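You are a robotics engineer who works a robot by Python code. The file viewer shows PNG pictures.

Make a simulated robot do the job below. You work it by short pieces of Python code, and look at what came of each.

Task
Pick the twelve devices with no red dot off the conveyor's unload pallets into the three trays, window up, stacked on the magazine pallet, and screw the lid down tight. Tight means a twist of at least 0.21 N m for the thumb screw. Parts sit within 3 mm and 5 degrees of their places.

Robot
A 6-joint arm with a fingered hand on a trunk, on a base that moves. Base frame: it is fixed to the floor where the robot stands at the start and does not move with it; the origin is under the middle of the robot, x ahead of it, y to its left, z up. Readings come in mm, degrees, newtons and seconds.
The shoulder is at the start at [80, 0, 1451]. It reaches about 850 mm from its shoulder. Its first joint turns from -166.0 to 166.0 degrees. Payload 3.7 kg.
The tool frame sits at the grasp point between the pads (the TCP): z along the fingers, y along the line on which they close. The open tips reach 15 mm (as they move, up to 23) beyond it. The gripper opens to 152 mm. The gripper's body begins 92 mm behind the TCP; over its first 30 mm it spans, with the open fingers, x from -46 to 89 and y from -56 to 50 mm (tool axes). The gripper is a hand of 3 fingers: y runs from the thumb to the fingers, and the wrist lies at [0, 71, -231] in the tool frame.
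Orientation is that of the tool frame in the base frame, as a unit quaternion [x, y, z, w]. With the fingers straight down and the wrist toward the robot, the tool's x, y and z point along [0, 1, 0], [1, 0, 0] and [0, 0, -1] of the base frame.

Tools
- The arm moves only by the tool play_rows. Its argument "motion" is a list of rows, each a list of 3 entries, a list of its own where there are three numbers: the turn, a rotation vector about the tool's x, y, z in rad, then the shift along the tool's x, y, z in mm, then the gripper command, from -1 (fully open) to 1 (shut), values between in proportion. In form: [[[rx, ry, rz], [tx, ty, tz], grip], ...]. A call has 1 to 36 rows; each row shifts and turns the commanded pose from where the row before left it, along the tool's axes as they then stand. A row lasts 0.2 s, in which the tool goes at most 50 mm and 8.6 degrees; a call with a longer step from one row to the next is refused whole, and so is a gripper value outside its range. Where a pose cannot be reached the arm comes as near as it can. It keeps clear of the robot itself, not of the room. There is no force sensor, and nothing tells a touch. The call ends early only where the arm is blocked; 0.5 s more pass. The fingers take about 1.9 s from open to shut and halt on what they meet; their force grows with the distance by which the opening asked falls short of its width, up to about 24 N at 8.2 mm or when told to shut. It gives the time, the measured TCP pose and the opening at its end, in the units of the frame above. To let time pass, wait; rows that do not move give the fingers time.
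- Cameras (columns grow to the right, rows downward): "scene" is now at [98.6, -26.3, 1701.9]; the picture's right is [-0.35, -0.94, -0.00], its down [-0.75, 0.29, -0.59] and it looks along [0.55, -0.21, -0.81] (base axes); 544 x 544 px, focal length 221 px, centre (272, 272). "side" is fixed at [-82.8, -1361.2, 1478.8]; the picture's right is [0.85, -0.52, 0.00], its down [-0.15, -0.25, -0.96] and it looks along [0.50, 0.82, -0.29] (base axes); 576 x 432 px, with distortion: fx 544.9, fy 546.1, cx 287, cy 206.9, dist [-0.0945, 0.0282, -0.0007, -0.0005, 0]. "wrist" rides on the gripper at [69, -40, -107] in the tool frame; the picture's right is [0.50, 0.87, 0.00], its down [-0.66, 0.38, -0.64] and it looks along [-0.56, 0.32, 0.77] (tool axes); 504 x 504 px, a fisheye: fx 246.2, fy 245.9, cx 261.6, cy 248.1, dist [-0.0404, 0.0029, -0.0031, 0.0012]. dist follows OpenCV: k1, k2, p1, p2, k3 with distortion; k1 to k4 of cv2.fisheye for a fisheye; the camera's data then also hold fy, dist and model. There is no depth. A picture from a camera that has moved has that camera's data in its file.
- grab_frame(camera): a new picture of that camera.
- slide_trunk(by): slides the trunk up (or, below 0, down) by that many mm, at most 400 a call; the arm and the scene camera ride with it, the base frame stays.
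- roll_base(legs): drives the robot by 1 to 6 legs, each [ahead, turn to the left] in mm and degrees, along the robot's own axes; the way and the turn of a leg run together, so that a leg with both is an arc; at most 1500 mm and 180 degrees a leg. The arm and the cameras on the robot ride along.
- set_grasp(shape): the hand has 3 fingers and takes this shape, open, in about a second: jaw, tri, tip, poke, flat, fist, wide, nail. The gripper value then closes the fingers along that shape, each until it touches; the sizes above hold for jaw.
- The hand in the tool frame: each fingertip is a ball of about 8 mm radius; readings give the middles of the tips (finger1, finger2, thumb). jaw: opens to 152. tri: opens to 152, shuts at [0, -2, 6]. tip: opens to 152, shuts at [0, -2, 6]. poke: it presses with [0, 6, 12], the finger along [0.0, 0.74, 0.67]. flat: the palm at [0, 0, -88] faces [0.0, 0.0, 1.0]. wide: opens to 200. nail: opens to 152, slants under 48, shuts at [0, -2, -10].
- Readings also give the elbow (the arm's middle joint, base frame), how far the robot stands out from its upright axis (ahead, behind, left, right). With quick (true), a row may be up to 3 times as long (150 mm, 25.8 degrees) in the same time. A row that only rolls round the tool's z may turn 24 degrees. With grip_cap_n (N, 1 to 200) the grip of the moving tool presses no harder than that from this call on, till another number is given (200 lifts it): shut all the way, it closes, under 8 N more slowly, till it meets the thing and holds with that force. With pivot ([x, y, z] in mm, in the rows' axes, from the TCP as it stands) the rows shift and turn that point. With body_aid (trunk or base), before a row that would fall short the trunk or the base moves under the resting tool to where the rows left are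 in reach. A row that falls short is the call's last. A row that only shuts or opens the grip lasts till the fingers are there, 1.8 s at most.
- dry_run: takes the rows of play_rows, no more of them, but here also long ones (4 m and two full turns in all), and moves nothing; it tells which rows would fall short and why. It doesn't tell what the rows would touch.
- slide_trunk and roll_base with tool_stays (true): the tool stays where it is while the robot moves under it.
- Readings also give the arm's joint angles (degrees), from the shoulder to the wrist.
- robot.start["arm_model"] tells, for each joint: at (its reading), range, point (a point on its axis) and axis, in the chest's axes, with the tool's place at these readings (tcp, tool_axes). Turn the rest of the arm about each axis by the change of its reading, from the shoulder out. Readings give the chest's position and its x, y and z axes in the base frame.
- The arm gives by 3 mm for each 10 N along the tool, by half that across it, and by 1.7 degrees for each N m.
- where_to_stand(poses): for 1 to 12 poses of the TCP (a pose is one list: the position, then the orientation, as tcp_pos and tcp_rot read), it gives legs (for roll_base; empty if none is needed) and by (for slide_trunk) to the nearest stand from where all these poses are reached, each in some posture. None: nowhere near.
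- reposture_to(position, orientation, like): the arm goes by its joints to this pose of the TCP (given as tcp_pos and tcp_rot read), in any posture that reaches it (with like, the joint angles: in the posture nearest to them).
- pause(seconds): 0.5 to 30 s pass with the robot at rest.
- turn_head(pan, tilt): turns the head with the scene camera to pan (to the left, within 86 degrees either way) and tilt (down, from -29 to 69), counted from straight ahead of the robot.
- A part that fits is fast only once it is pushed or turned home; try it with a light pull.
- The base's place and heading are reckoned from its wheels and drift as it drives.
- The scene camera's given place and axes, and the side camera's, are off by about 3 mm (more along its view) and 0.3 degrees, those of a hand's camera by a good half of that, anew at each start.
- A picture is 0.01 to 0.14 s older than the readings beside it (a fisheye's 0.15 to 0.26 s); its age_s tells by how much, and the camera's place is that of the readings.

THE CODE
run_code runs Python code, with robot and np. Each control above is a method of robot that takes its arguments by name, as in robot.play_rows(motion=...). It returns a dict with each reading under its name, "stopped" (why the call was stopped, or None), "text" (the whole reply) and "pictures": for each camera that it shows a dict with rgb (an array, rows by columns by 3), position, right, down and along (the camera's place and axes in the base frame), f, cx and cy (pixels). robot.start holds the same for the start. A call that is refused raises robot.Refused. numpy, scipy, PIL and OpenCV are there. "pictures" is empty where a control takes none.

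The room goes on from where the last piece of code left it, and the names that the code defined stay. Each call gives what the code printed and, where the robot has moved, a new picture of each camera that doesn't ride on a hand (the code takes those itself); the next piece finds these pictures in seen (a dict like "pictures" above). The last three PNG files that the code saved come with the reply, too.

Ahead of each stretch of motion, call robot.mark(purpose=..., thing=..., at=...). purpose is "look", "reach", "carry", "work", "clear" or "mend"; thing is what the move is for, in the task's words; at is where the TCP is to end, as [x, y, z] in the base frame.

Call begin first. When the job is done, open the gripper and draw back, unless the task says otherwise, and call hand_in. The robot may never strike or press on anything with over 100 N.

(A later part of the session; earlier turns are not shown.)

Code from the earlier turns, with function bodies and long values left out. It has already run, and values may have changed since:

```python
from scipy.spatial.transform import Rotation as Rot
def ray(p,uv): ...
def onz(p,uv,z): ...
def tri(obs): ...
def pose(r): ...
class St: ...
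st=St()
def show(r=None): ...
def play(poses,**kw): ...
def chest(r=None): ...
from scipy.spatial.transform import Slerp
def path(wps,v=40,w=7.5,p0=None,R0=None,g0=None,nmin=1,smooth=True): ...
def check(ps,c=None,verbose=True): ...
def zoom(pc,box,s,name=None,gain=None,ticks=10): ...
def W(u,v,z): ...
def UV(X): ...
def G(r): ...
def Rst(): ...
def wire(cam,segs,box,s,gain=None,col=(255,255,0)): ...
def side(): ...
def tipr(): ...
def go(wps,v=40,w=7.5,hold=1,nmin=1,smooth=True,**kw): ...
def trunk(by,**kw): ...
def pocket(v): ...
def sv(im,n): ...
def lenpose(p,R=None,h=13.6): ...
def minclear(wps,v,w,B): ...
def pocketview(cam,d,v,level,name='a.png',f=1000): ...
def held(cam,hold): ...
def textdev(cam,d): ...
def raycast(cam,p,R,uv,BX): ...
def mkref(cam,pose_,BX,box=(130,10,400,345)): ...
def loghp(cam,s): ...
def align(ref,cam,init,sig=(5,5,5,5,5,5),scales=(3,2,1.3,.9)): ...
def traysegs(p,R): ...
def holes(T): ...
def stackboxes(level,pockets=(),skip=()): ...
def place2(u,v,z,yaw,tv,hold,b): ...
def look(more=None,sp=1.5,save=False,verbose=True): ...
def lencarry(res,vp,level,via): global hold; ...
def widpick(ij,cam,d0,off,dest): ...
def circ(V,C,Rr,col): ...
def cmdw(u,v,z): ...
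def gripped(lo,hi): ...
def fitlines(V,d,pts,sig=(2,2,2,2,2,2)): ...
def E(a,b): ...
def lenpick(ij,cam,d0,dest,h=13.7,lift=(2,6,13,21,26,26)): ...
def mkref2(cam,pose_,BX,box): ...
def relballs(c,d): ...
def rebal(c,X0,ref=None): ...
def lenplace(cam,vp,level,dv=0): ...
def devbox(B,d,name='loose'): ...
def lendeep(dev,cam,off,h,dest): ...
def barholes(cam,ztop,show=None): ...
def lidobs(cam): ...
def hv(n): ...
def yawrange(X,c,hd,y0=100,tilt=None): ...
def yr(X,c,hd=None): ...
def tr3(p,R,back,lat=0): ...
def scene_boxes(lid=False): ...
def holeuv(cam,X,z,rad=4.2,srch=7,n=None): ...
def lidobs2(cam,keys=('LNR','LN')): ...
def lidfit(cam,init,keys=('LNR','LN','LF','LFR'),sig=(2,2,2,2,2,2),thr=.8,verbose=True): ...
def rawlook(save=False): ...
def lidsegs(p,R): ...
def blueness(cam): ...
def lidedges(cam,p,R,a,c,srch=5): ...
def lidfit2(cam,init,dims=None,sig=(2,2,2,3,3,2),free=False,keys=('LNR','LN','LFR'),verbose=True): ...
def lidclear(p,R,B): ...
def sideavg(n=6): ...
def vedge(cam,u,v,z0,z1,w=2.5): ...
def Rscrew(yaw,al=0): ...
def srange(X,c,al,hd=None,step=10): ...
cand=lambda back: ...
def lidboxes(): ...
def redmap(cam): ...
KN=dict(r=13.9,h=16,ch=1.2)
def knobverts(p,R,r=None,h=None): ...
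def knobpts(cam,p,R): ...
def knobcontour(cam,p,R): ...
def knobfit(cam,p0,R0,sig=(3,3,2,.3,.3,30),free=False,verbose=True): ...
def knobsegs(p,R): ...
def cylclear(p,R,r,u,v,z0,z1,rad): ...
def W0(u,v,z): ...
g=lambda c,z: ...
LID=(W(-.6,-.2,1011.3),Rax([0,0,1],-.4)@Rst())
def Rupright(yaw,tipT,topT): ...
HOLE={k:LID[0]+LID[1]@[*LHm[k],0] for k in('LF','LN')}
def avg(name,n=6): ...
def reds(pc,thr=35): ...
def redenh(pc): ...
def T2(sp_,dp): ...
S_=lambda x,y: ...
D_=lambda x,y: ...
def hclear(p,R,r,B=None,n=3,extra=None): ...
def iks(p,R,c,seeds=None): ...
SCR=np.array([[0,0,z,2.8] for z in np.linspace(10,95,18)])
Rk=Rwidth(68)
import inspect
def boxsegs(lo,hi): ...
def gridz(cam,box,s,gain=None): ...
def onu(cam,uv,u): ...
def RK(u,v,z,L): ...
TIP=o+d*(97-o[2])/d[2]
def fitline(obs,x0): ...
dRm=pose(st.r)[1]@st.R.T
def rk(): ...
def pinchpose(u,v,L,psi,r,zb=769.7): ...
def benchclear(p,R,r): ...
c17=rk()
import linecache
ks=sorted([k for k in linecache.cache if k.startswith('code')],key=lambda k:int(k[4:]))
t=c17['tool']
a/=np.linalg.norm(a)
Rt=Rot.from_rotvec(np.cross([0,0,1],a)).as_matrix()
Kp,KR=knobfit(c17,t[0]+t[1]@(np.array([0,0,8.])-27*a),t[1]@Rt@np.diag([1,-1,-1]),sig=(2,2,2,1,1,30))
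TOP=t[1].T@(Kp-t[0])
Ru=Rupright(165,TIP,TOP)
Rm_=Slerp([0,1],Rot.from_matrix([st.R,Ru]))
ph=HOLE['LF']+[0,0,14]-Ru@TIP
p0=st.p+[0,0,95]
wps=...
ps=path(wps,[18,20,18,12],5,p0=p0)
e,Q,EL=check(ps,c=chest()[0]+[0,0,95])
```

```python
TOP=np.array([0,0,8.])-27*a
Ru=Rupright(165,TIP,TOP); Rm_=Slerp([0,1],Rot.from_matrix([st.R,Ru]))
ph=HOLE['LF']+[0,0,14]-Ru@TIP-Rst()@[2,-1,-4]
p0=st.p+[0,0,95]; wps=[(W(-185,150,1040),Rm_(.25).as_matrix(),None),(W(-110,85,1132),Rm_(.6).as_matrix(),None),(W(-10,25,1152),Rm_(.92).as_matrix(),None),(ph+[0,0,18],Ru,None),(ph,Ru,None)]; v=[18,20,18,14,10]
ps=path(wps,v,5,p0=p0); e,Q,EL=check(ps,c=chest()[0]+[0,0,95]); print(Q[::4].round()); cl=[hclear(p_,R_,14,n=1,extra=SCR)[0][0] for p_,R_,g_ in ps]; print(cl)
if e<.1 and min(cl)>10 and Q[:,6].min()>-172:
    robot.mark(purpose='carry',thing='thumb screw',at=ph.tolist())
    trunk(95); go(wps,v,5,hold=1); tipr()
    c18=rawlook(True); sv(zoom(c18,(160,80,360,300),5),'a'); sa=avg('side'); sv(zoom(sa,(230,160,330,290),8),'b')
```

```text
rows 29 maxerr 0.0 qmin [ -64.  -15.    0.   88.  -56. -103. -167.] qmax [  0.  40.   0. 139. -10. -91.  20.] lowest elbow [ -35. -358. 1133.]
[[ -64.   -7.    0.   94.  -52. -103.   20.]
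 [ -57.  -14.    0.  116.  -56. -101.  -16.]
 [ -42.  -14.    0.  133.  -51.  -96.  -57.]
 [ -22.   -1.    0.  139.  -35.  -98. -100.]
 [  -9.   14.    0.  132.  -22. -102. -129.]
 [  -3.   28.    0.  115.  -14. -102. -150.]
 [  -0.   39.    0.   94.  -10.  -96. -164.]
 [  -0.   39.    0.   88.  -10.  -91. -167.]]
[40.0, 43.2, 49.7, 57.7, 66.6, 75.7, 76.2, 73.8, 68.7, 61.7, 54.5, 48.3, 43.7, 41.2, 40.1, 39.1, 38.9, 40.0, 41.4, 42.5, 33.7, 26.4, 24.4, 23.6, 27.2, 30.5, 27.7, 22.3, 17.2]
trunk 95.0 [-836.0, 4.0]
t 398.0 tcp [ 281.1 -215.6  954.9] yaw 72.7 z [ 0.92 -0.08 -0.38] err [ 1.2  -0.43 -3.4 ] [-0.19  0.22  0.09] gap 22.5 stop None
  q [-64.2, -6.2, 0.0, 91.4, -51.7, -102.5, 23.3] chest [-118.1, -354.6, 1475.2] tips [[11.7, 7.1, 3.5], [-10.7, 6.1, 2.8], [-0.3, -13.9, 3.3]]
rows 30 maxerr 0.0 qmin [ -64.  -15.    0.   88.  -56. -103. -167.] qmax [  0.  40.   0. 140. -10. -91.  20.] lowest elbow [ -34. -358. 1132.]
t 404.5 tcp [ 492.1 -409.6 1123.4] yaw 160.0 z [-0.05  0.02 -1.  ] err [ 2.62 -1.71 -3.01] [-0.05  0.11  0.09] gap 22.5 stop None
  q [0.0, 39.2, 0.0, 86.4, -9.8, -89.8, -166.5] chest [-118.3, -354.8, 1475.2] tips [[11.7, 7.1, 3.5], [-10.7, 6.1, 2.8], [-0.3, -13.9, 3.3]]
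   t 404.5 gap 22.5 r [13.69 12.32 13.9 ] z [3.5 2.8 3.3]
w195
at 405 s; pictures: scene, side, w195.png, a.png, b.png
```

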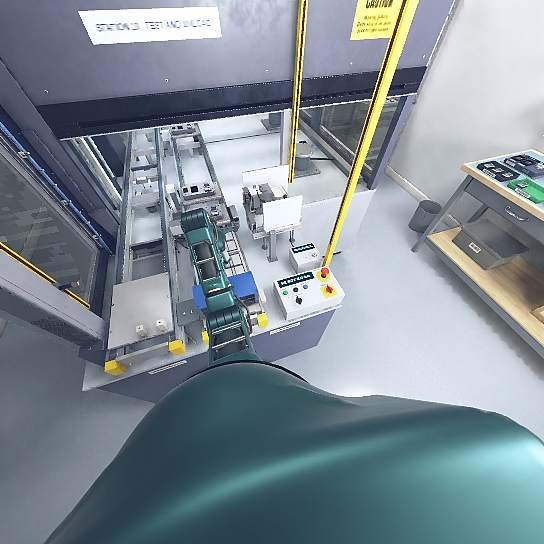

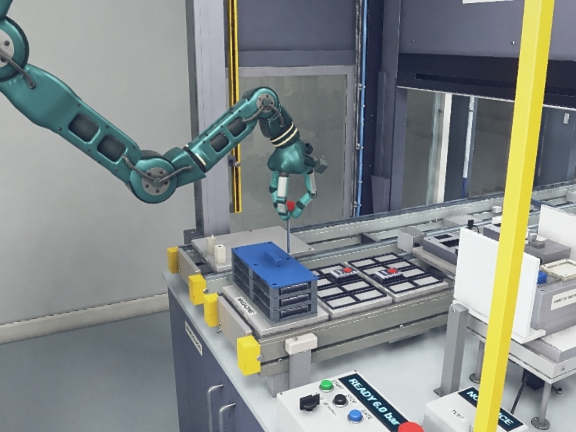

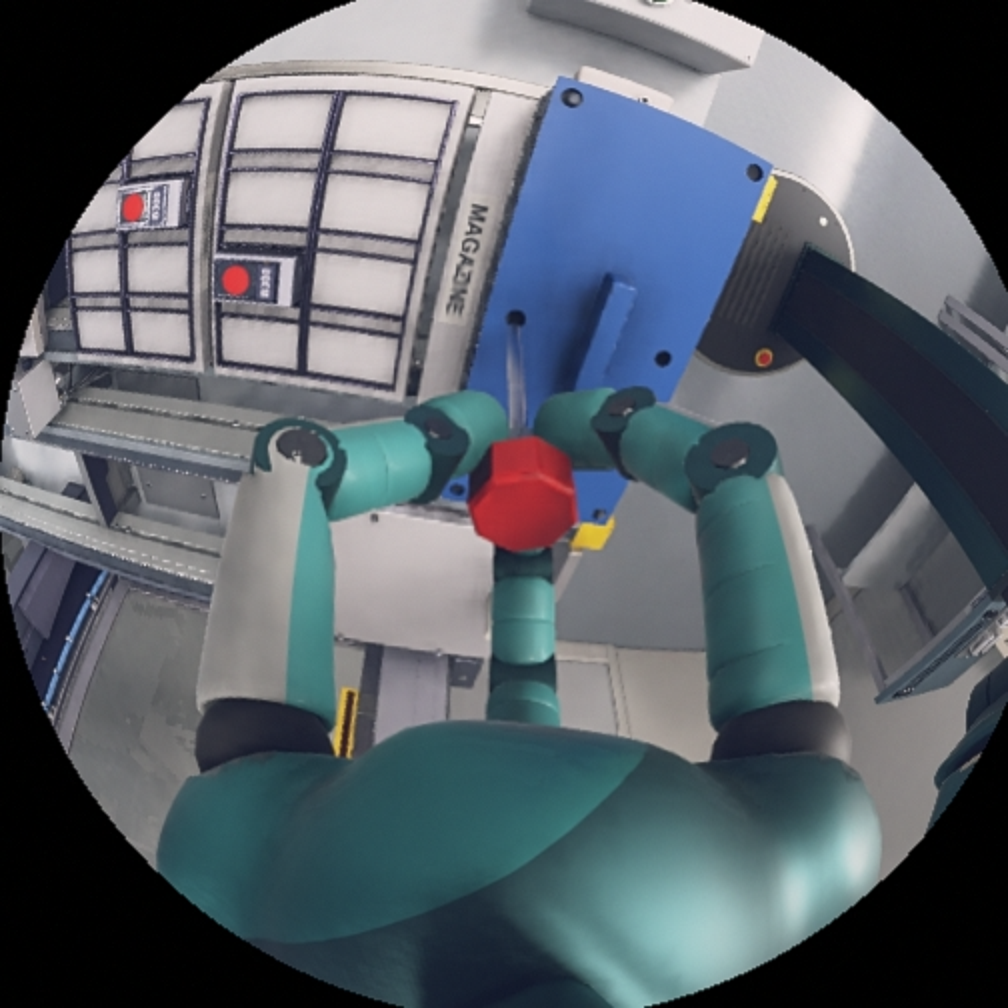

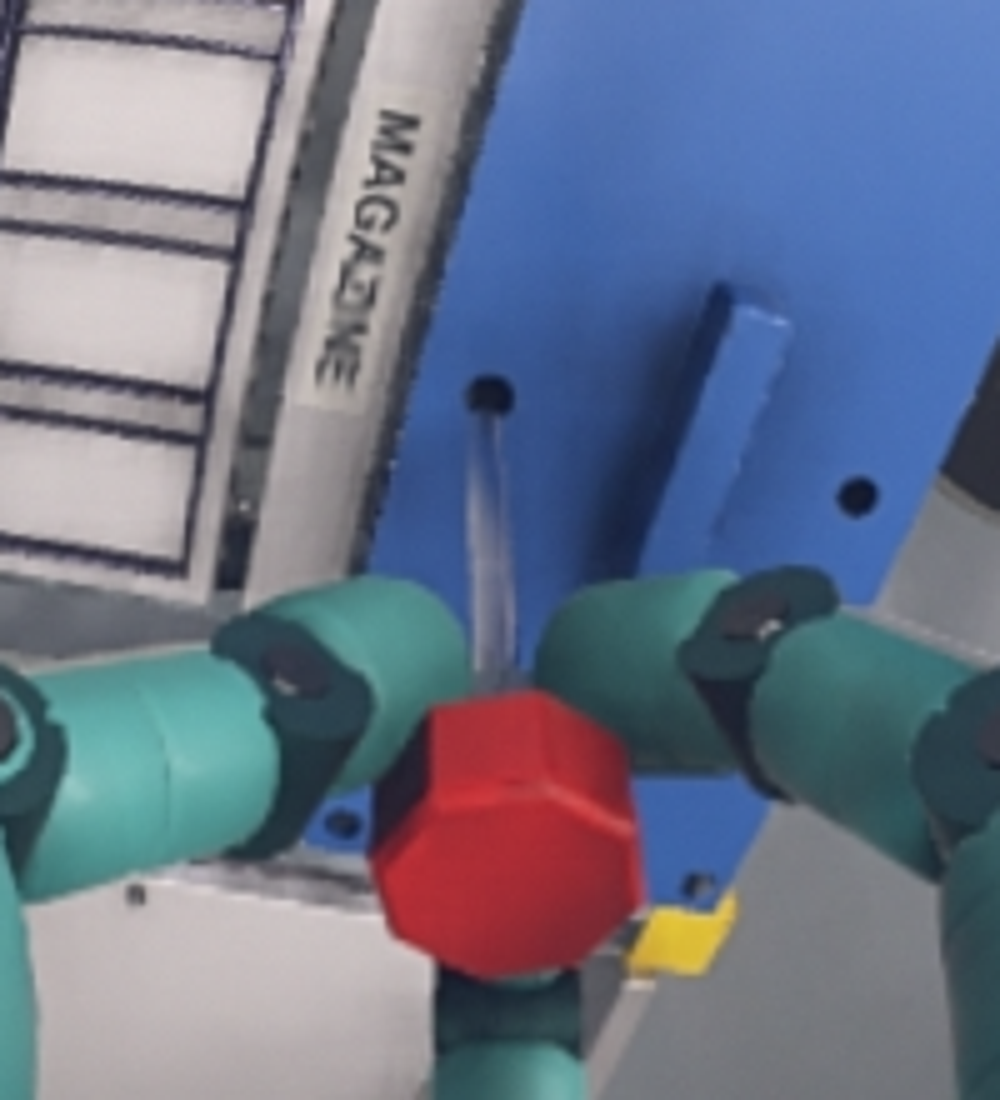

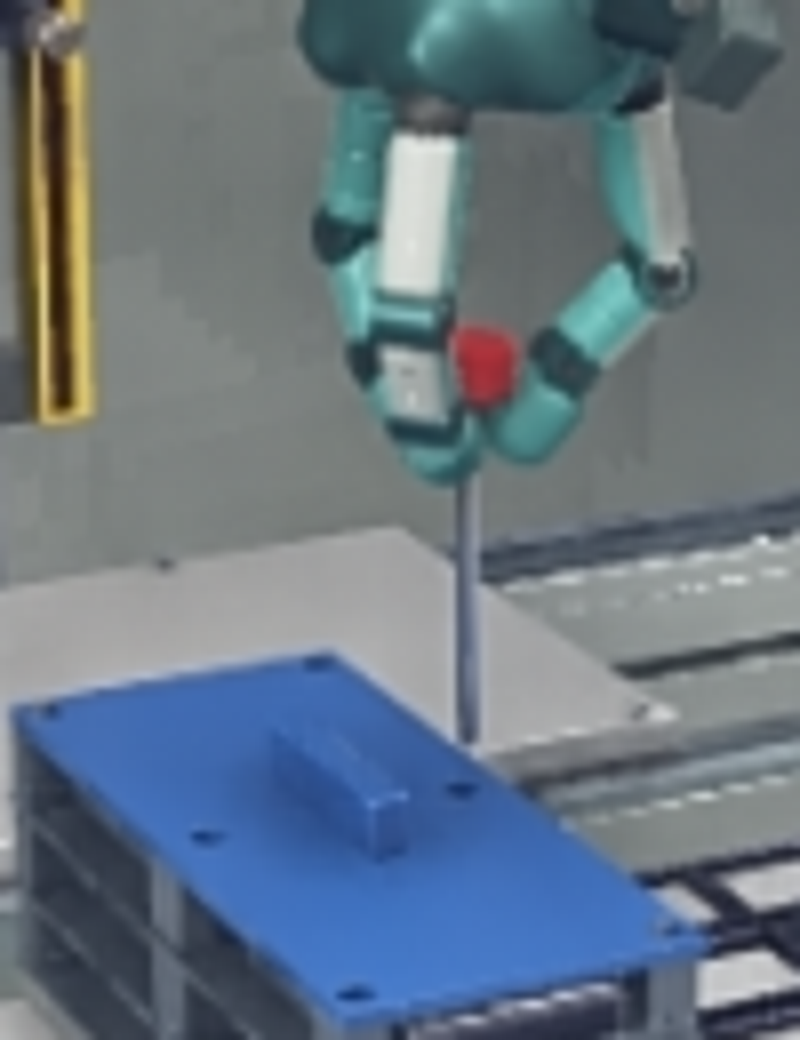

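```python
c18['rgb']=avg('wrist',6)['rgb']; sa=side(); sa['rgb']=avg('side',8)['rgb']
sv(gridz(c18,(240,145,275,185),24),'a'); sv(gridz(sa,(275,235,300,265),32),'b')
def shiftcam(cam,uv,X):
    c=dict(cam); d=ray(cam,uv)[0]; e=X-cam['position']; c['position']=cam['position']+e-d*(d@e); return c
print('hole by wrist',UV(onz(c18,(257.7,158.9),1011.3)),UV(HOLE['LF']))
X,e=tri([(shiftcam(c18,(257.7,158.9),HOLE['LF']),(256.8,165.2)),(shiftcam(sa,(287.1,258.1),HOLE['LF']),(288.1,251.7))]); print(UV(X)-UV(HOLE['LF']),e)
print('by model',UV(c18['tool'][0]+c18['tool'][1]@TIP))
```

```text
hole by wrist [[  37.02   -1.88 1011.3 ]] [  37.6    -0.47 1011.3 ]
[ 1.77  0.15 15.23] [array([-0.6, -0.7]), array([-0.3, -0.1])]
by model [  38.19   -1.04 1026.29]
at 405 s; pictures: a.png, b.png
```

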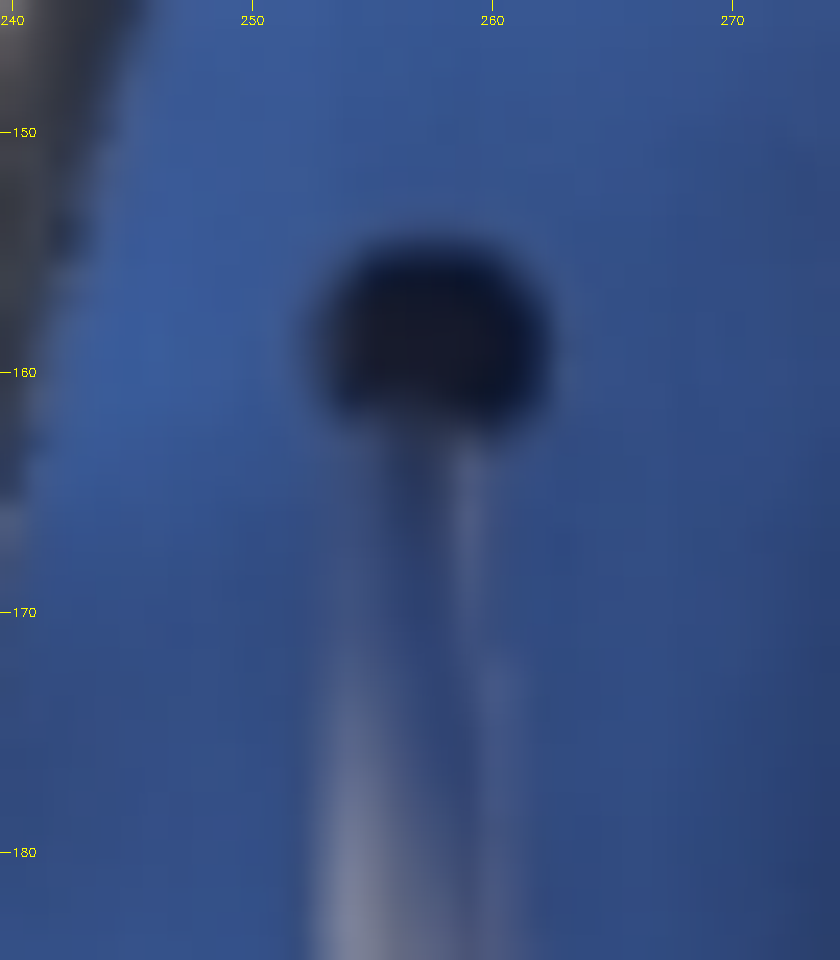

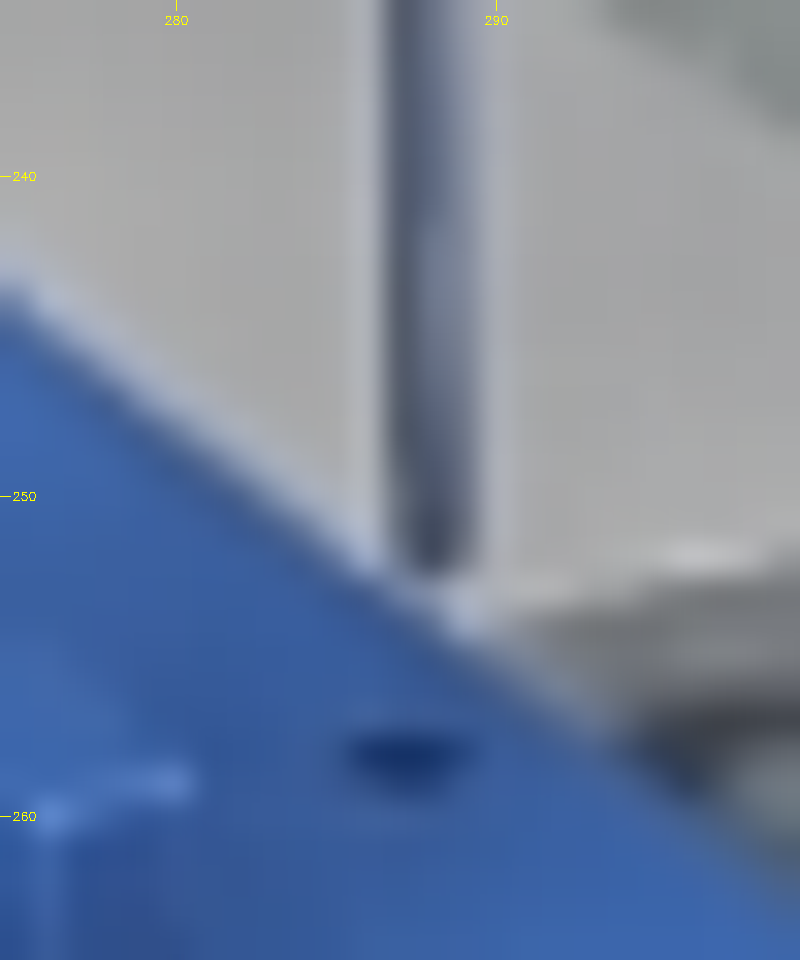

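```python
def step(du,dv,dz,n=3,hold=1,R=None,g=None,**kw):
    return go([(st.p+Rst()@[du,dv,dz],R,g)],v=50,w=7.5,nmin=n,hold=hold,**kw)
def sidefine(n=8): sa=side(); sa['rgb']=avg('side',n)['rgb']; return sa
def wfine(n=5): c=rawlook(); c['rgb']=avg('wrist',n)['rgb']; return c
robot.mark(purpose='carry',thing='thumb screw',at=(st.p-[0,0,88]).tolist())
step(-1.4,-.5,-12.5); c19=wfine(); sa=sidefine(); print(UV(c19['tool'][0]+c19['tool'][1]@TIP),UV(onz(c19,(257.3,163.5),1011.3)))
sv(gridz(c19,(240,145,275,185),24),'a'); sv(gridz(sa,(275,235,300,265),32),'b')
```

```text
rows 4 maxerr 0.0 qmin [   0.   38.    0.   87.  -10.  -90. -167.] qmax [   0.   39.    0.   87.  -10.  -89. -166.] lowest elbow [ 198. -374. 1227.]
t 405.8 tcp [ 489.2 -408.5 1110.3] yaw 160.0 z [-0.05  0.02 -1.  ] err [ 1.16 -0.24 -3.61] [-0.05  0.11  0.09] gap 22.5 stop None
  q [0.1, 37.9, 0.0, 85.9, -9.8, -88.0, -166.3] chest [-118.2, -354.8, 1475.2] tips [[11.7, 7.1, 3.5], [-10.7, 6.1, 2.8], [-0.3, -13.9, 3.3]]
w196
[  35.2    -0.2  1013.19] [[  34.89   -1.3  1011.3 ]]
at 406 s; pictures: scene, side, a.png, b.png
```

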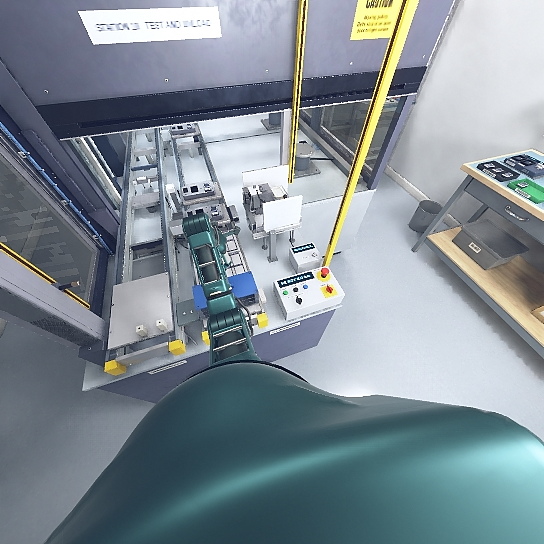

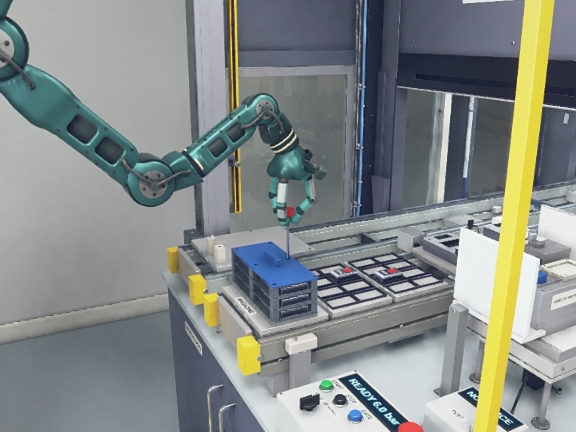

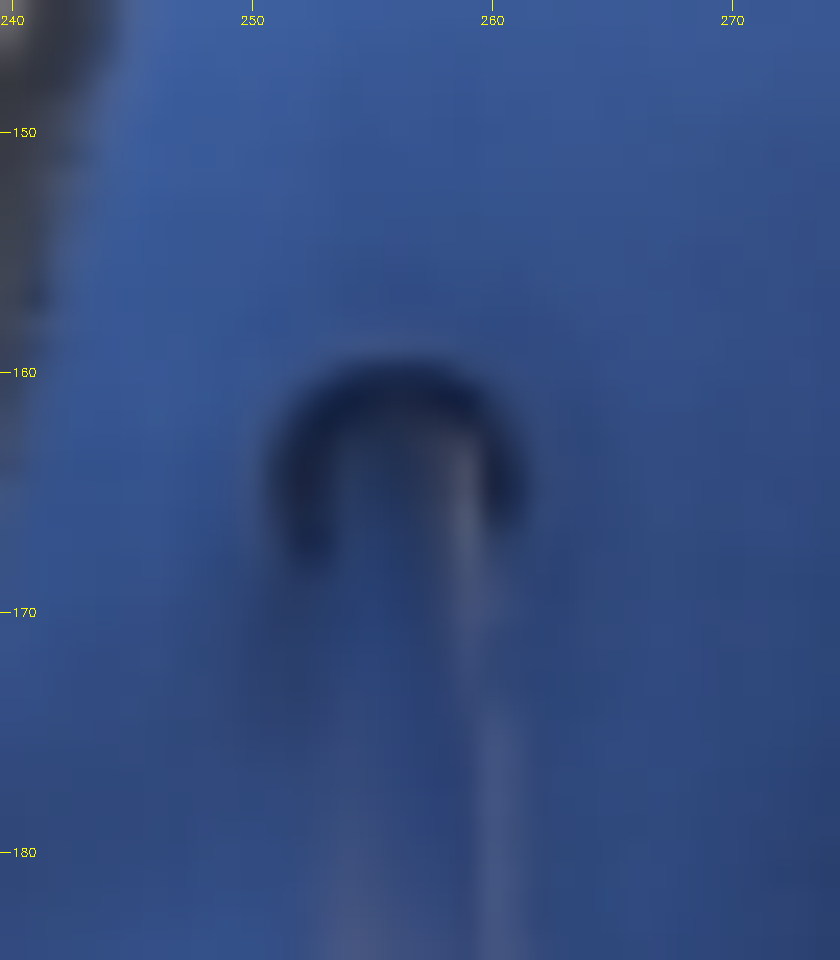

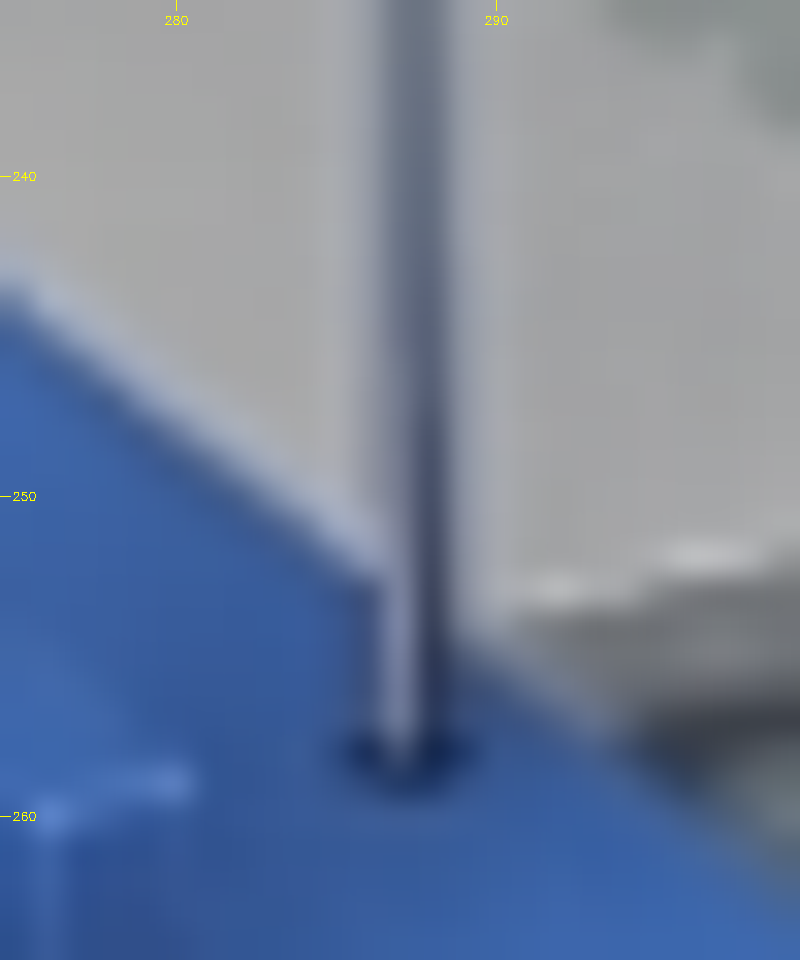

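```python
for z in(1040,1036,1033):
    p=pose(st.r)[0].copy(); p[2]=z; print(z,[hclear(p,pose(st.r)[1],r,n=2) for r in(13.6,23)])
go([(st.p+Rst()@[.3,-.3,-7],None,None),(st.p+Rst()@[.6,-.6,-38],None,None)],v=[3,7],hold=1); tipr()
c20=wfine(3); sv(np.hstack([zoom(c,(205,135,315,290),5) for c in(c19,c20)]),'a'); print(UV(c20['tool'][0]+c20['tool'][1]@TIP))
```

```text
1040 [[(6.5, 'handle', 0, 0.4), (8.7, 'stack', 2, 0.0)], [(1.4, 'handle', 0, 0.2), (9.9, 'stack', 2, 0.0)]]
1036 [[(4.4, 'handle', 0, 0.6), (4.7, 'stack', 2, 0.0)], [(-0.6, 'handle', 0, 0.4), (6.3, 'stack', 0, 0.0)]]
1033 [[(1.7, 'stack', 2, 0.0), (2.7, 'handle', 0, 0.6)], [(-2.0, 'handle', 0, 0.5), (3.3, 'stack', 0, 0.0)]]
rows 9 maxerr 0.0 qmin [   0.   35.    0.   83.  -10.  -89. -166.] qmax [   0.   38.    0.   87.  -10.  -82. -165.] lowest elbow [ 187. -374. 1217.]
t 408.1 tcp [ 489.2 -410.4 1072.3] yaw 159.8 z [-0.05  0.02 -1.  ] err [ 0.62 -1.48 -3.61] [-0.03  0.27 -0.07] gap 22.5 stop None
  q [0.1, 35.2, 0.0, 82.3, -9.9, -81.8, -165.2] chest [-118.2, -354.8, 1475.2] tips [[11.7, 7.1, 3.5], [-10.7, 6.1, 2.8], [-0.3, -13.9, 3.3]]
   t 408.1 gap 22.5 r [13.69 12.32 13.9 ] z [3.5 2.8 3.3]
w197
[ 35.1   -2.07 975.19]
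at 408 s; pictures: scene, side, a.png
```

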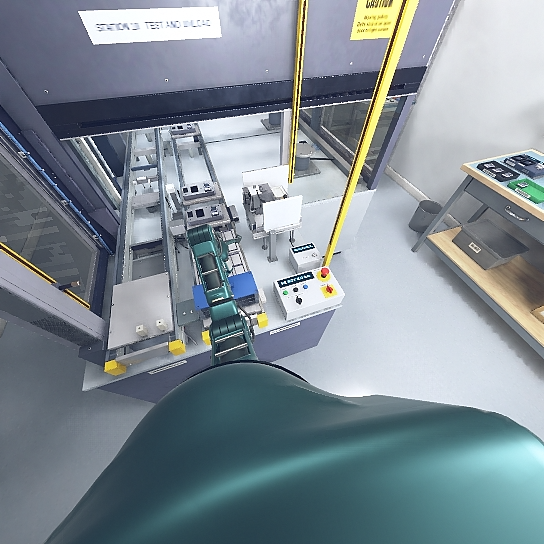

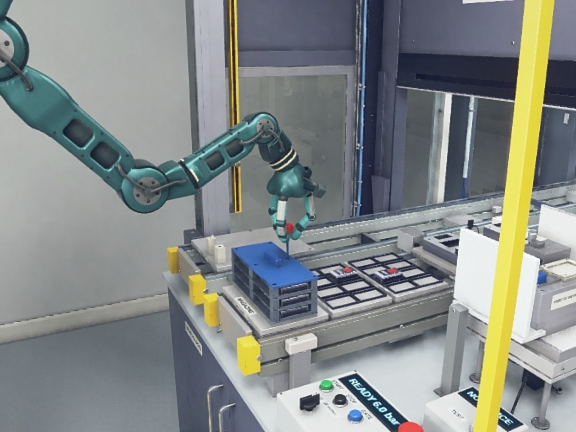

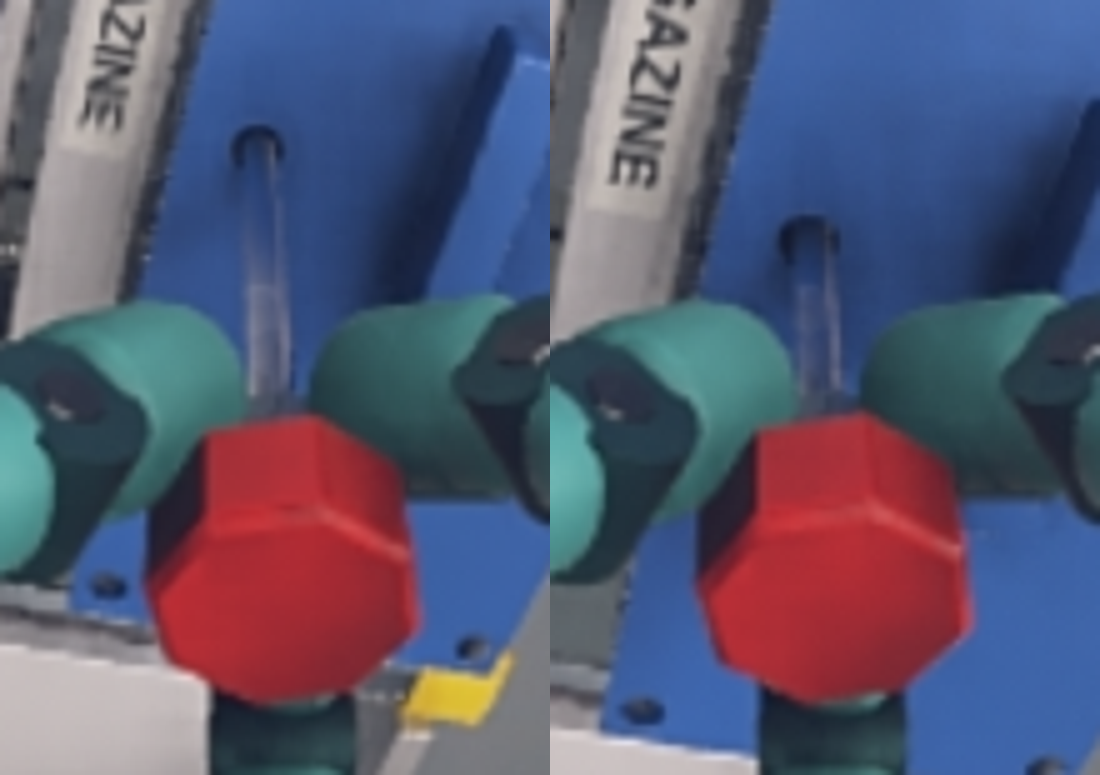

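```python
go([(st.p+Rst()@[1.2,0,-31.5],None,None)],v=7,hold=1); tipr()
c21=wfine(3); sv(np.hstack([zoom(c,(205,135,315,290),5) for c in(c20,c21)]),'a'); print(UV(c21['tool'][0]+c21['tool'][1]@TIP)); print([hclear(*pose(st.r),r,n=2) for r in(13.6,23,25)])
```

```text
rows 7 maxerr 0.0 qmin [   0.   34.    0.   79.  -10.  -82. -165.] qmax [   0.   35.    0.   83.  -10.  -77. -164.] lowest elbow [ 180. -373. 1211.]
t 410.0 tcp [ 489.6 -408.8 1040.9] yaw 159.8 z [-0.05  0.02 -1.  ] err [-0.18  0.22 -3.51] [-0.03  0.27 -0.07] gap 22.5 stop None
  q [0.0, 33.8, 0.0, 77.9, -10.1, -76.1, -164.1] chest [-118.2, -354.8, 1475.2] tips [[11.7, 7.1, 3.5], [-10.7, 6.1, 2.8], [-0.3, -13.9, 3.3]]
   t 410.0 gap 22.5 r [13.69 12.32 13.9 ] z [3.5 2.8 3.3]
w198
[ 35.36  -0.44 943.79]
[[(7.3, 'handle', 0, 0.4), (9.6, 'stack', 2, 0.0)], [(2.2, 'handle', 0, 0.1), (10.8, 'stack', 2, 0.0)], [(1.0, 'handle', 0, 0.1), (11.3, 'stack', 0, 0.0)]]
at 410 s; pictures: scene, side, a.png
```

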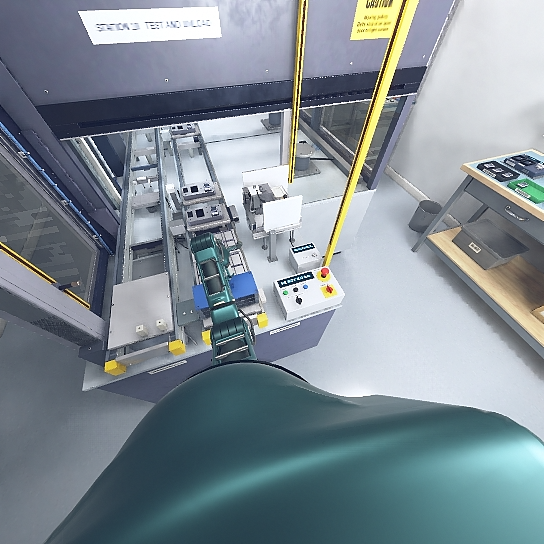

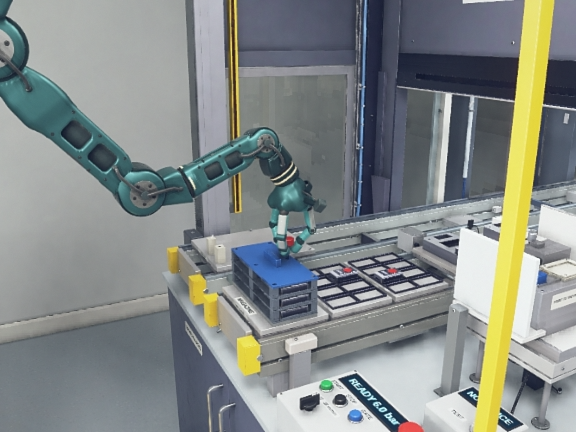

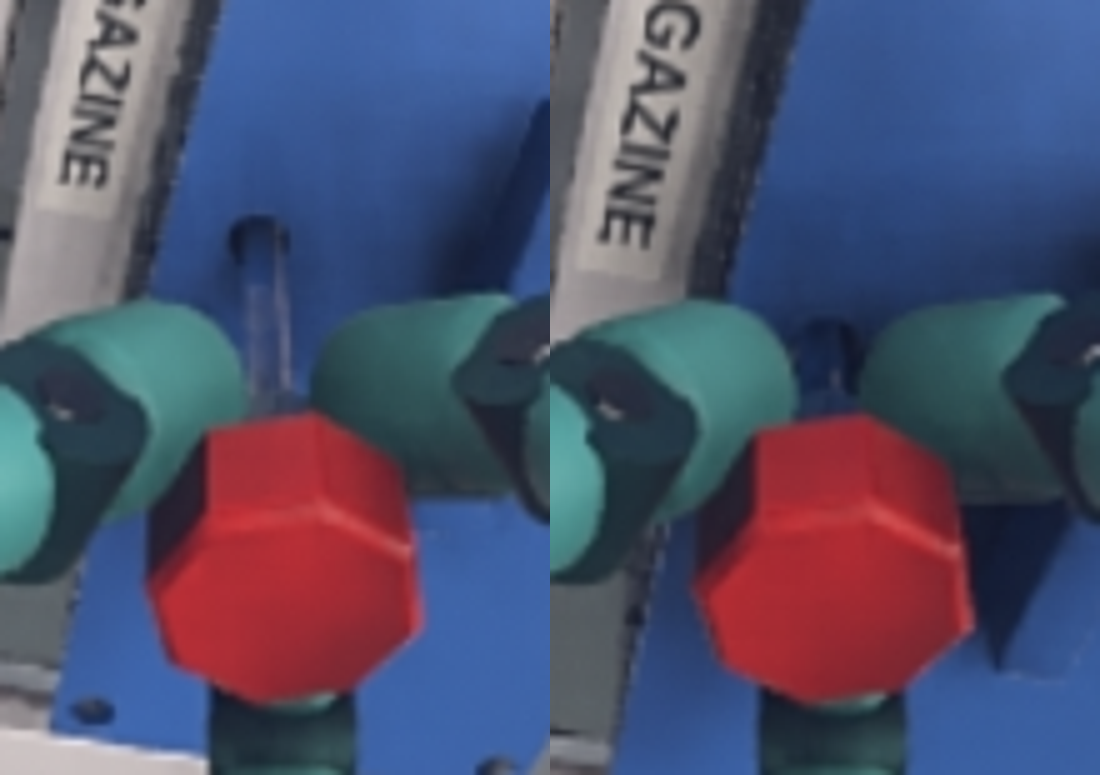

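```python
robot.mark(purpose='work',thing='thumb screw',at=W(36,-.5,1044).tolist())
p=st.p.copy(); R=st.R.copy(); ctr=p+R@[0,0,8]; Rv=Rscrew(168); pv=ctr+[0,0,3.5]+Rst()@[.7,0,0]-Rv@[0,0,8]; sl=Slerp([0,1],Rot.from_matrix([R,Rv]))
rows=[(p,R,G(r)) for r in(14,18,21.5)]+[(p+(pv-p)*s,sl(s).as_matrix(),G(24)) for s in(.2,.7,1,1)]
print(check(rows)[0]); play(rows); show(); tipr()
c22=wfine(4); K=knobfit(c22,W(36,-.5,1044.5),Rst(),sig=(3,3,3,.1,.1,30)); print('knob-tcp',Rst().T@(K[0]-c22['tool'][0])); Lf=lidfit2(c22,LID)
sv(np.hstack([zoom(c22,(195,135,325,290),5),wire(c22,knobsegs(*K),np.array([195,135,325,290]),5)]),'a'); sa=sidefine(); sv(zoom(sa,(250,205,325,285),10),'b')
```

```text
rows 7 maxerr 0.0 qmin [   0.   32.    0.   79.  -10.  -77. -167.] qmax [   0.   34.    0.   83.   -9.  -75. -164.] lowest elbow [ 170. -372. 1203.]
2.9498749849451915e-10
t 412.0 tcp [ 491.1 -408.6 1045. ] yaw 162.9 z [-0.01 -0.   -1.  ] err [ 1.01  0.33 -2.92] [-0.02  0.41  0.05] gap 31.7 stop None
  q [-0.1, 31.8, 0.0, 81.5, -9.2, -74.7, -167.0] chest [-118.5, -354.8, 1475.2] tips [[15.1, 8.3, 3.3], [-14.8, 7.3, 2.4], [0.2, -19.2, 3.4]]
   t 412.0 gap 31.7 r [17.23 16.5  19.2 ] z [3.3 2.4 3.4]
w199
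knob [  37.98    0.57 1061.56] angle 6.2 tilt [0. 0.] size 13.6 16.5 199 rms 1.64
knob-tcp [ 0.31  0.72 16.56]
lid2 uvz [  -1.18   -0.76 1013.38] rot(u,v,z) [-0.1   0.01 -0.16] dims 52.1 117.3 [(0, 1, 43), (0, -1, 33), (1, 1, 18), (1, -1, 31)] rms 0.18
at 412 s; pictures: scene, side, a.png, b.png
```

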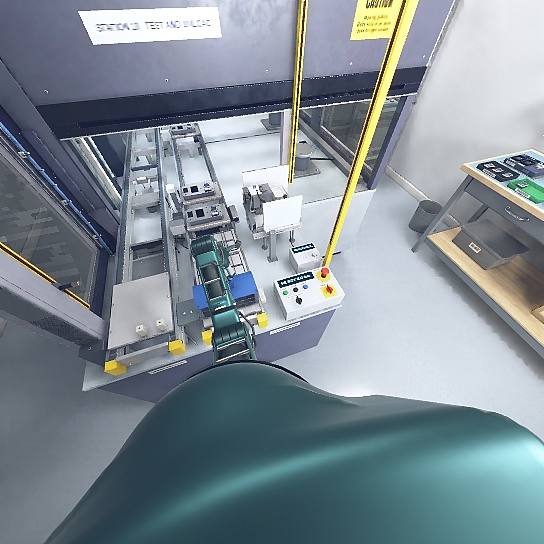

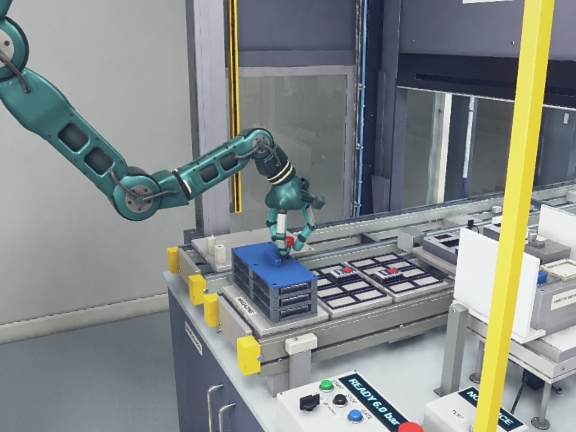

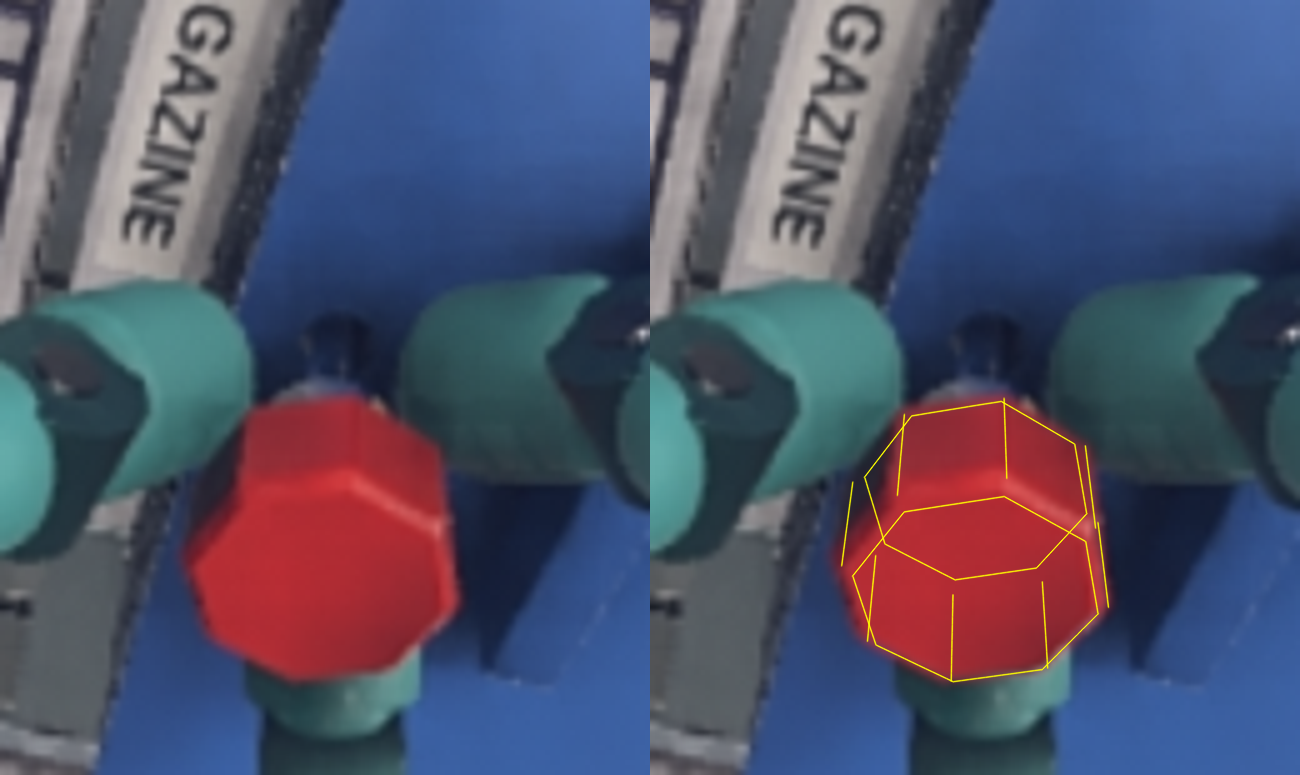

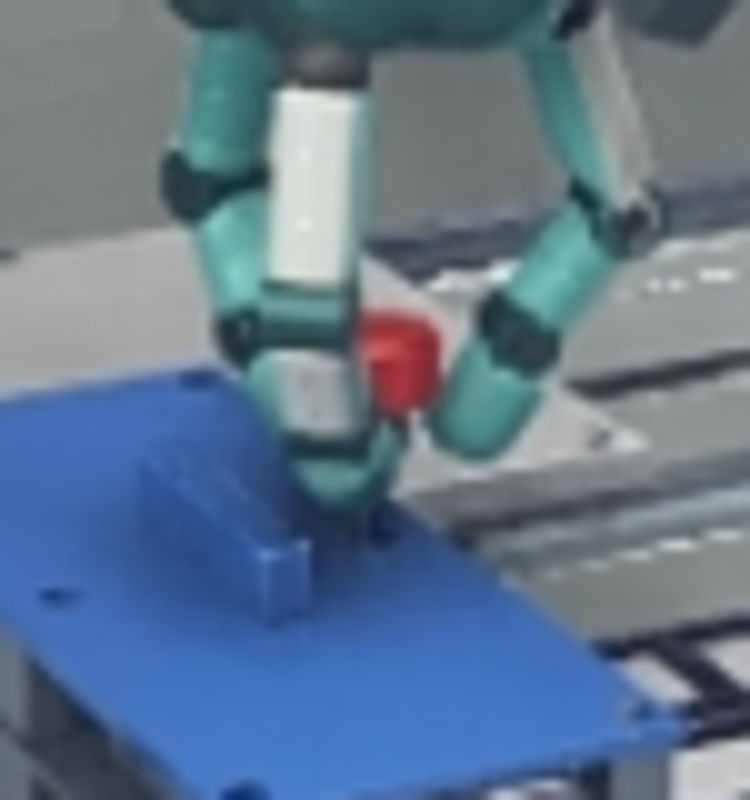

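```python
r=robot.grab_frame(camera='wrist'); print(r.get('time_s'),r.get('finger_gap'),r.get('fingertips'), st.g)
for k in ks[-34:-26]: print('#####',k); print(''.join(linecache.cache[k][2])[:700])
for l in st.log[-75:-22]: print(l['time_s'],l['finger_gap'],np.linalg.norm(np.array(l['fingertips'])[:,:2],axis=1).round(1))
```

```text
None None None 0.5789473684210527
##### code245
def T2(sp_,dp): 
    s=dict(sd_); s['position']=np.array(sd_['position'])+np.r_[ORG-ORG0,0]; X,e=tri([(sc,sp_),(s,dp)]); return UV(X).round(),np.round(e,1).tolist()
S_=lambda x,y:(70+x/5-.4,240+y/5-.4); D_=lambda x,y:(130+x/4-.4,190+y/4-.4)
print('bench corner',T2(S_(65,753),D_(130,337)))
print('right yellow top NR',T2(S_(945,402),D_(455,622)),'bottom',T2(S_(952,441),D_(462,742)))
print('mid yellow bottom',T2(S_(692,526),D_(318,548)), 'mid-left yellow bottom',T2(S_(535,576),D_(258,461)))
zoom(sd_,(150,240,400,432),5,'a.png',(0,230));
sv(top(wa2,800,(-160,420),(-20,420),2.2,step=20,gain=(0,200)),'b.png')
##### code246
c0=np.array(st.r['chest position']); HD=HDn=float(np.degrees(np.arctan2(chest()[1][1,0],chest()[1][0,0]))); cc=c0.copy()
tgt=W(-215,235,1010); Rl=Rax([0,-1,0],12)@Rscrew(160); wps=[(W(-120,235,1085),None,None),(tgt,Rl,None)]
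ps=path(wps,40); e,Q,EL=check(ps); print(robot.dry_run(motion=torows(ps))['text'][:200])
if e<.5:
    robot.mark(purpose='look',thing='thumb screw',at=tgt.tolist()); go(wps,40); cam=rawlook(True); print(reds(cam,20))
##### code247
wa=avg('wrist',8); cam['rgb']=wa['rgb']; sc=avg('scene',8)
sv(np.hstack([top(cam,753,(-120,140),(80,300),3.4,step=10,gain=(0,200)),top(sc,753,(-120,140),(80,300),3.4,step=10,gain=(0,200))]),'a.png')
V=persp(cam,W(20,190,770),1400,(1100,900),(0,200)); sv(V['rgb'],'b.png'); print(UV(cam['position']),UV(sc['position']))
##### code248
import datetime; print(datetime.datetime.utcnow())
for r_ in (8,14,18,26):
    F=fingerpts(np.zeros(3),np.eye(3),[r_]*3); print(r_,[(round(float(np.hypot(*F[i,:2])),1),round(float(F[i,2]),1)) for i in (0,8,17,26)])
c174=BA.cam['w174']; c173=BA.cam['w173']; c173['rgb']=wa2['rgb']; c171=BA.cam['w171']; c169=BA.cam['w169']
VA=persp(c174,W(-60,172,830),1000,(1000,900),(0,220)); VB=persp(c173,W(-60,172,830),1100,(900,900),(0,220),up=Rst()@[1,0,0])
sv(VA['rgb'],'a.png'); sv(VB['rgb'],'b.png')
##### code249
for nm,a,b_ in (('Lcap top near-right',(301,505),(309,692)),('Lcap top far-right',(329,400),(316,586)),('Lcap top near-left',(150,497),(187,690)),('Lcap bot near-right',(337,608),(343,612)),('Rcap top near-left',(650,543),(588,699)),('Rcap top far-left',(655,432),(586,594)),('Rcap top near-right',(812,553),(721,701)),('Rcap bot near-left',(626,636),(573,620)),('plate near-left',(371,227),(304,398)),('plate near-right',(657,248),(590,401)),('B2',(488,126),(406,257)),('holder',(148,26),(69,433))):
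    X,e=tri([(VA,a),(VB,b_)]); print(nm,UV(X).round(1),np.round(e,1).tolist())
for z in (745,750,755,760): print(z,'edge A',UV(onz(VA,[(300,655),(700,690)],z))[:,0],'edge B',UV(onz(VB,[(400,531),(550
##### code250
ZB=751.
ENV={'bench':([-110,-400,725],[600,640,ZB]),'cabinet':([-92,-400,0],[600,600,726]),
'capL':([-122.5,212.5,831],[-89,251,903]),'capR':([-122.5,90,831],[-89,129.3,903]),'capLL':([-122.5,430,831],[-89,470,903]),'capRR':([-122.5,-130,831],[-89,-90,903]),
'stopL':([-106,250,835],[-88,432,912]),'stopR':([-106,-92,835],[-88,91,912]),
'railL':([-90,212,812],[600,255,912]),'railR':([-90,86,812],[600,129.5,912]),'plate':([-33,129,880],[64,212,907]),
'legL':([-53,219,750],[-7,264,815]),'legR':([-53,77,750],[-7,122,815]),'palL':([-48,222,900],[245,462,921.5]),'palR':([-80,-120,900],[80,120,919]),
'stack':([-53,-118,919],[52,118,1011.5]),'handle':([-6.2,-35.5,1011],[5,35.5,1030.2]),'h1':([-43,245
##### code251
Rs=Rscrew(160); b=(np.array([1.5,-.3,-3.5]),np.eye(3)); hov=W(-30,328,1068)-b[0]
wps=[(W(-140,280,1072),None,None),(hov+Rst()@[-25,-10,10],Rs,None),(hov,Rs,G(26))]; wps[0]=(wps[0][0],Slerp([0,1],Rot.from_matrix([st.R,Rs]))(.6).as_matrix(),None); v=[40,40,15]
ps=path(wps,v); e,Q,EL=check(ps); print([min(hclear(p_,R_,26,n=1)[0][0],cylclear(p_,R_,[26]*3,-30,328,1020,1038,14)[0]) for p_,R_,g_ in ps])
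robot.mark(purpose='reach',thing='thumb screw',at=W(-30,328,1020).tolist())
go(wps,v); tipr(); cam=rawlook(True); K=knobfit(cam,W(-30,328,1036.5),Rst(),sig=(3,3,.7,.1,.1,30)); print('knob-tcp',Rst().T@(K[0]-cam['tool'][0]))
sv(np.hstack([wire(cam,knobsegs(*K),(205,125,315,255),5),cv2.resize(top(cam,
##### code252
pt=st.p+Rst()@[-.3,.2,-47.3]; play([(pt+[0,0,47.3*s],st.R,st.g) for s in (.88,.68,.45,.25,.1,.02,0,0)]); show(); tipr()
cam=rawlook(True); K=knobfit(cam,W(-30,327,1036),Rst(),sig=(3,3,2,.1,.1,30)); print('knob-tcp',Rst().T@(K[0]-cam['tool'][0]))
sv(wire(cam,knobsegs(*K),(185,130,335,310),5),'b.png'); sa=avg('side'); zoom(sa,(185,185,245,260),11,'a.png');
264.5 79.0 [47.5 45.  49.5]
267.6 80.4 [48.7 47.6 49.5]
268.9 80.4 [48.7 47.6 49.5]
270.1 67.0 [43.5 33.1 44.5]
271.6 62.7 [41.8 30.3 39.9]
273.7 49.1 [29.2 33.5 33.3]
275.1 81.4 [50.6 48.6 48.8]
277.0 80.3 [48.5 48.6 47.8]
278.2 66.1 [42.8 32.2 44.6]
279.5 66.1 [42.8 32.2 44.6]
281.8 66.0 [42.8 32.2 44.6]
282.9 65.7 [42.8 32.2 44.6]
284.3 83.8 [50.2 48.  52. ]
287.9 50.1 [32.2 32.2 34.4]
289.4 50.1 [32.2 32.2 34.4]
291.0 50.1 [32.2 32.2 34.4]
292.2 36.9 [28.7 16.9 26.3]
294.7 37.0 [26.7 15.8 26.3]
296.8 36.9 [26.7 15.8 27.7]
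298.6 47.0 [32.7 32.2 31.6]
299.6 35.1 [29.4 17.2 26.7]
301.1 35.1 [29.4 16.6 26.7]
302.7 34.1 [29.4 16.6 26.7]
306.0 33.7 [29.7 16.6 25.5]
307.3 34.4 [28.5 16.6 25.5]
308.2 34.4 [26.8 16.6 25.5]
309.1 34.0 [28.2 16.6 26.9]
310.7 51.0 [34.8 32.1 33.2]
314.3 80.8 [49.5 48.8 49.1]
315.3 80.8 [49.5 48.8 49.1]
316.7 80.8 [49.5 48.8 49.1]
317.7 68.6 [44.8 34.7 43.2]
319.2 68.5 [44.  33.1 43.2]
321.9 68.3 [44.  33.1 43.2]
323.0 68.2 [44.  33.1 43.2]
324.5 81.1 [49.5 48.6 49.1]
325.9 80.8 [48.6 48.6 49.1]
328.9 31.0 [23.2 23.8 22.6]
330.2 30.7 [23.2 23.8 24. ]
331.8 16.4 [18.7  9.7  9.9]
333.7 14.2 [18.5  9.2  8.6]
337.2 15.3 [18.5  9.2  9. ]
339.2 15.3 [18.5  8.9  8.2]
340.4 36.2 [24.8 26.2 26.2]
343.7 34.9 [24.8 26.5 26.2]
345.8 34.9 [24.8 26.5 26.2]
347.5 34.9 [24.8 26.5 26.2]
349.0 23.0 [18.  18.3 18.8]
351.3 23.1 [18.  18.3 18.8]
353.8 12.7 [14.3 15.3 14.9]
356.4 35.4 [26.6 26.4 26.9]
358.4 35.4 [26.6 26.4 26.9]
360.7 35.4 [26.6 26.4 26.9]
at 412 s; pictures: none, as the robot has not moved
```

```python
print([hclear(*pose(st.r),r,n=1) for r in(23,26,29)])
play([(st.p,st.R,G(r)) for r in(27,29,29)]); tipr()
def klook(z=1044.5,u=37,v=0,n=4,pic=True):
    c=wfine(n); K=knobfit(c,W(u,v,z),Rst(),sig=(3,3,3,.1,.1,30)); print('knob-tcp',(Rst().T@(K[0]-c['tool'][0])).round(2),'tcp',UV(c['tool'][0]))
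    if pic: sv(np.hstack([zoom(c,(195,135,325,290),5),wire(c,knobsegs(*K),np.array([195,135,325,290]),5)]),'a')
    return c,K
c23,K=klook(); sa=sidefine(); sv(zoom(sa,(250,205,325,285),10),'b')
```

```text
[[(6.3, 'handle', 0, 0.1)], [(4.7, 'handle', 0, 0.0)], [(2.9, 'handle', 0, 0.0)]]
   t 413.0 gap 42.5 r [27.41 29.22 29.4 ] z [5.2 5.7 6.1]
w200
knob [  36.7     2.23 1041.72] angle 9.4 tilt [0. 0.] size 13.6 16.5 203 rms 1.11
knob-tcp [-1.28  2.45 -3.38] tcp [  37.98   -0.22 1045.1 ]
at 413 s; pictures: scene, side, a.png, b.png
```

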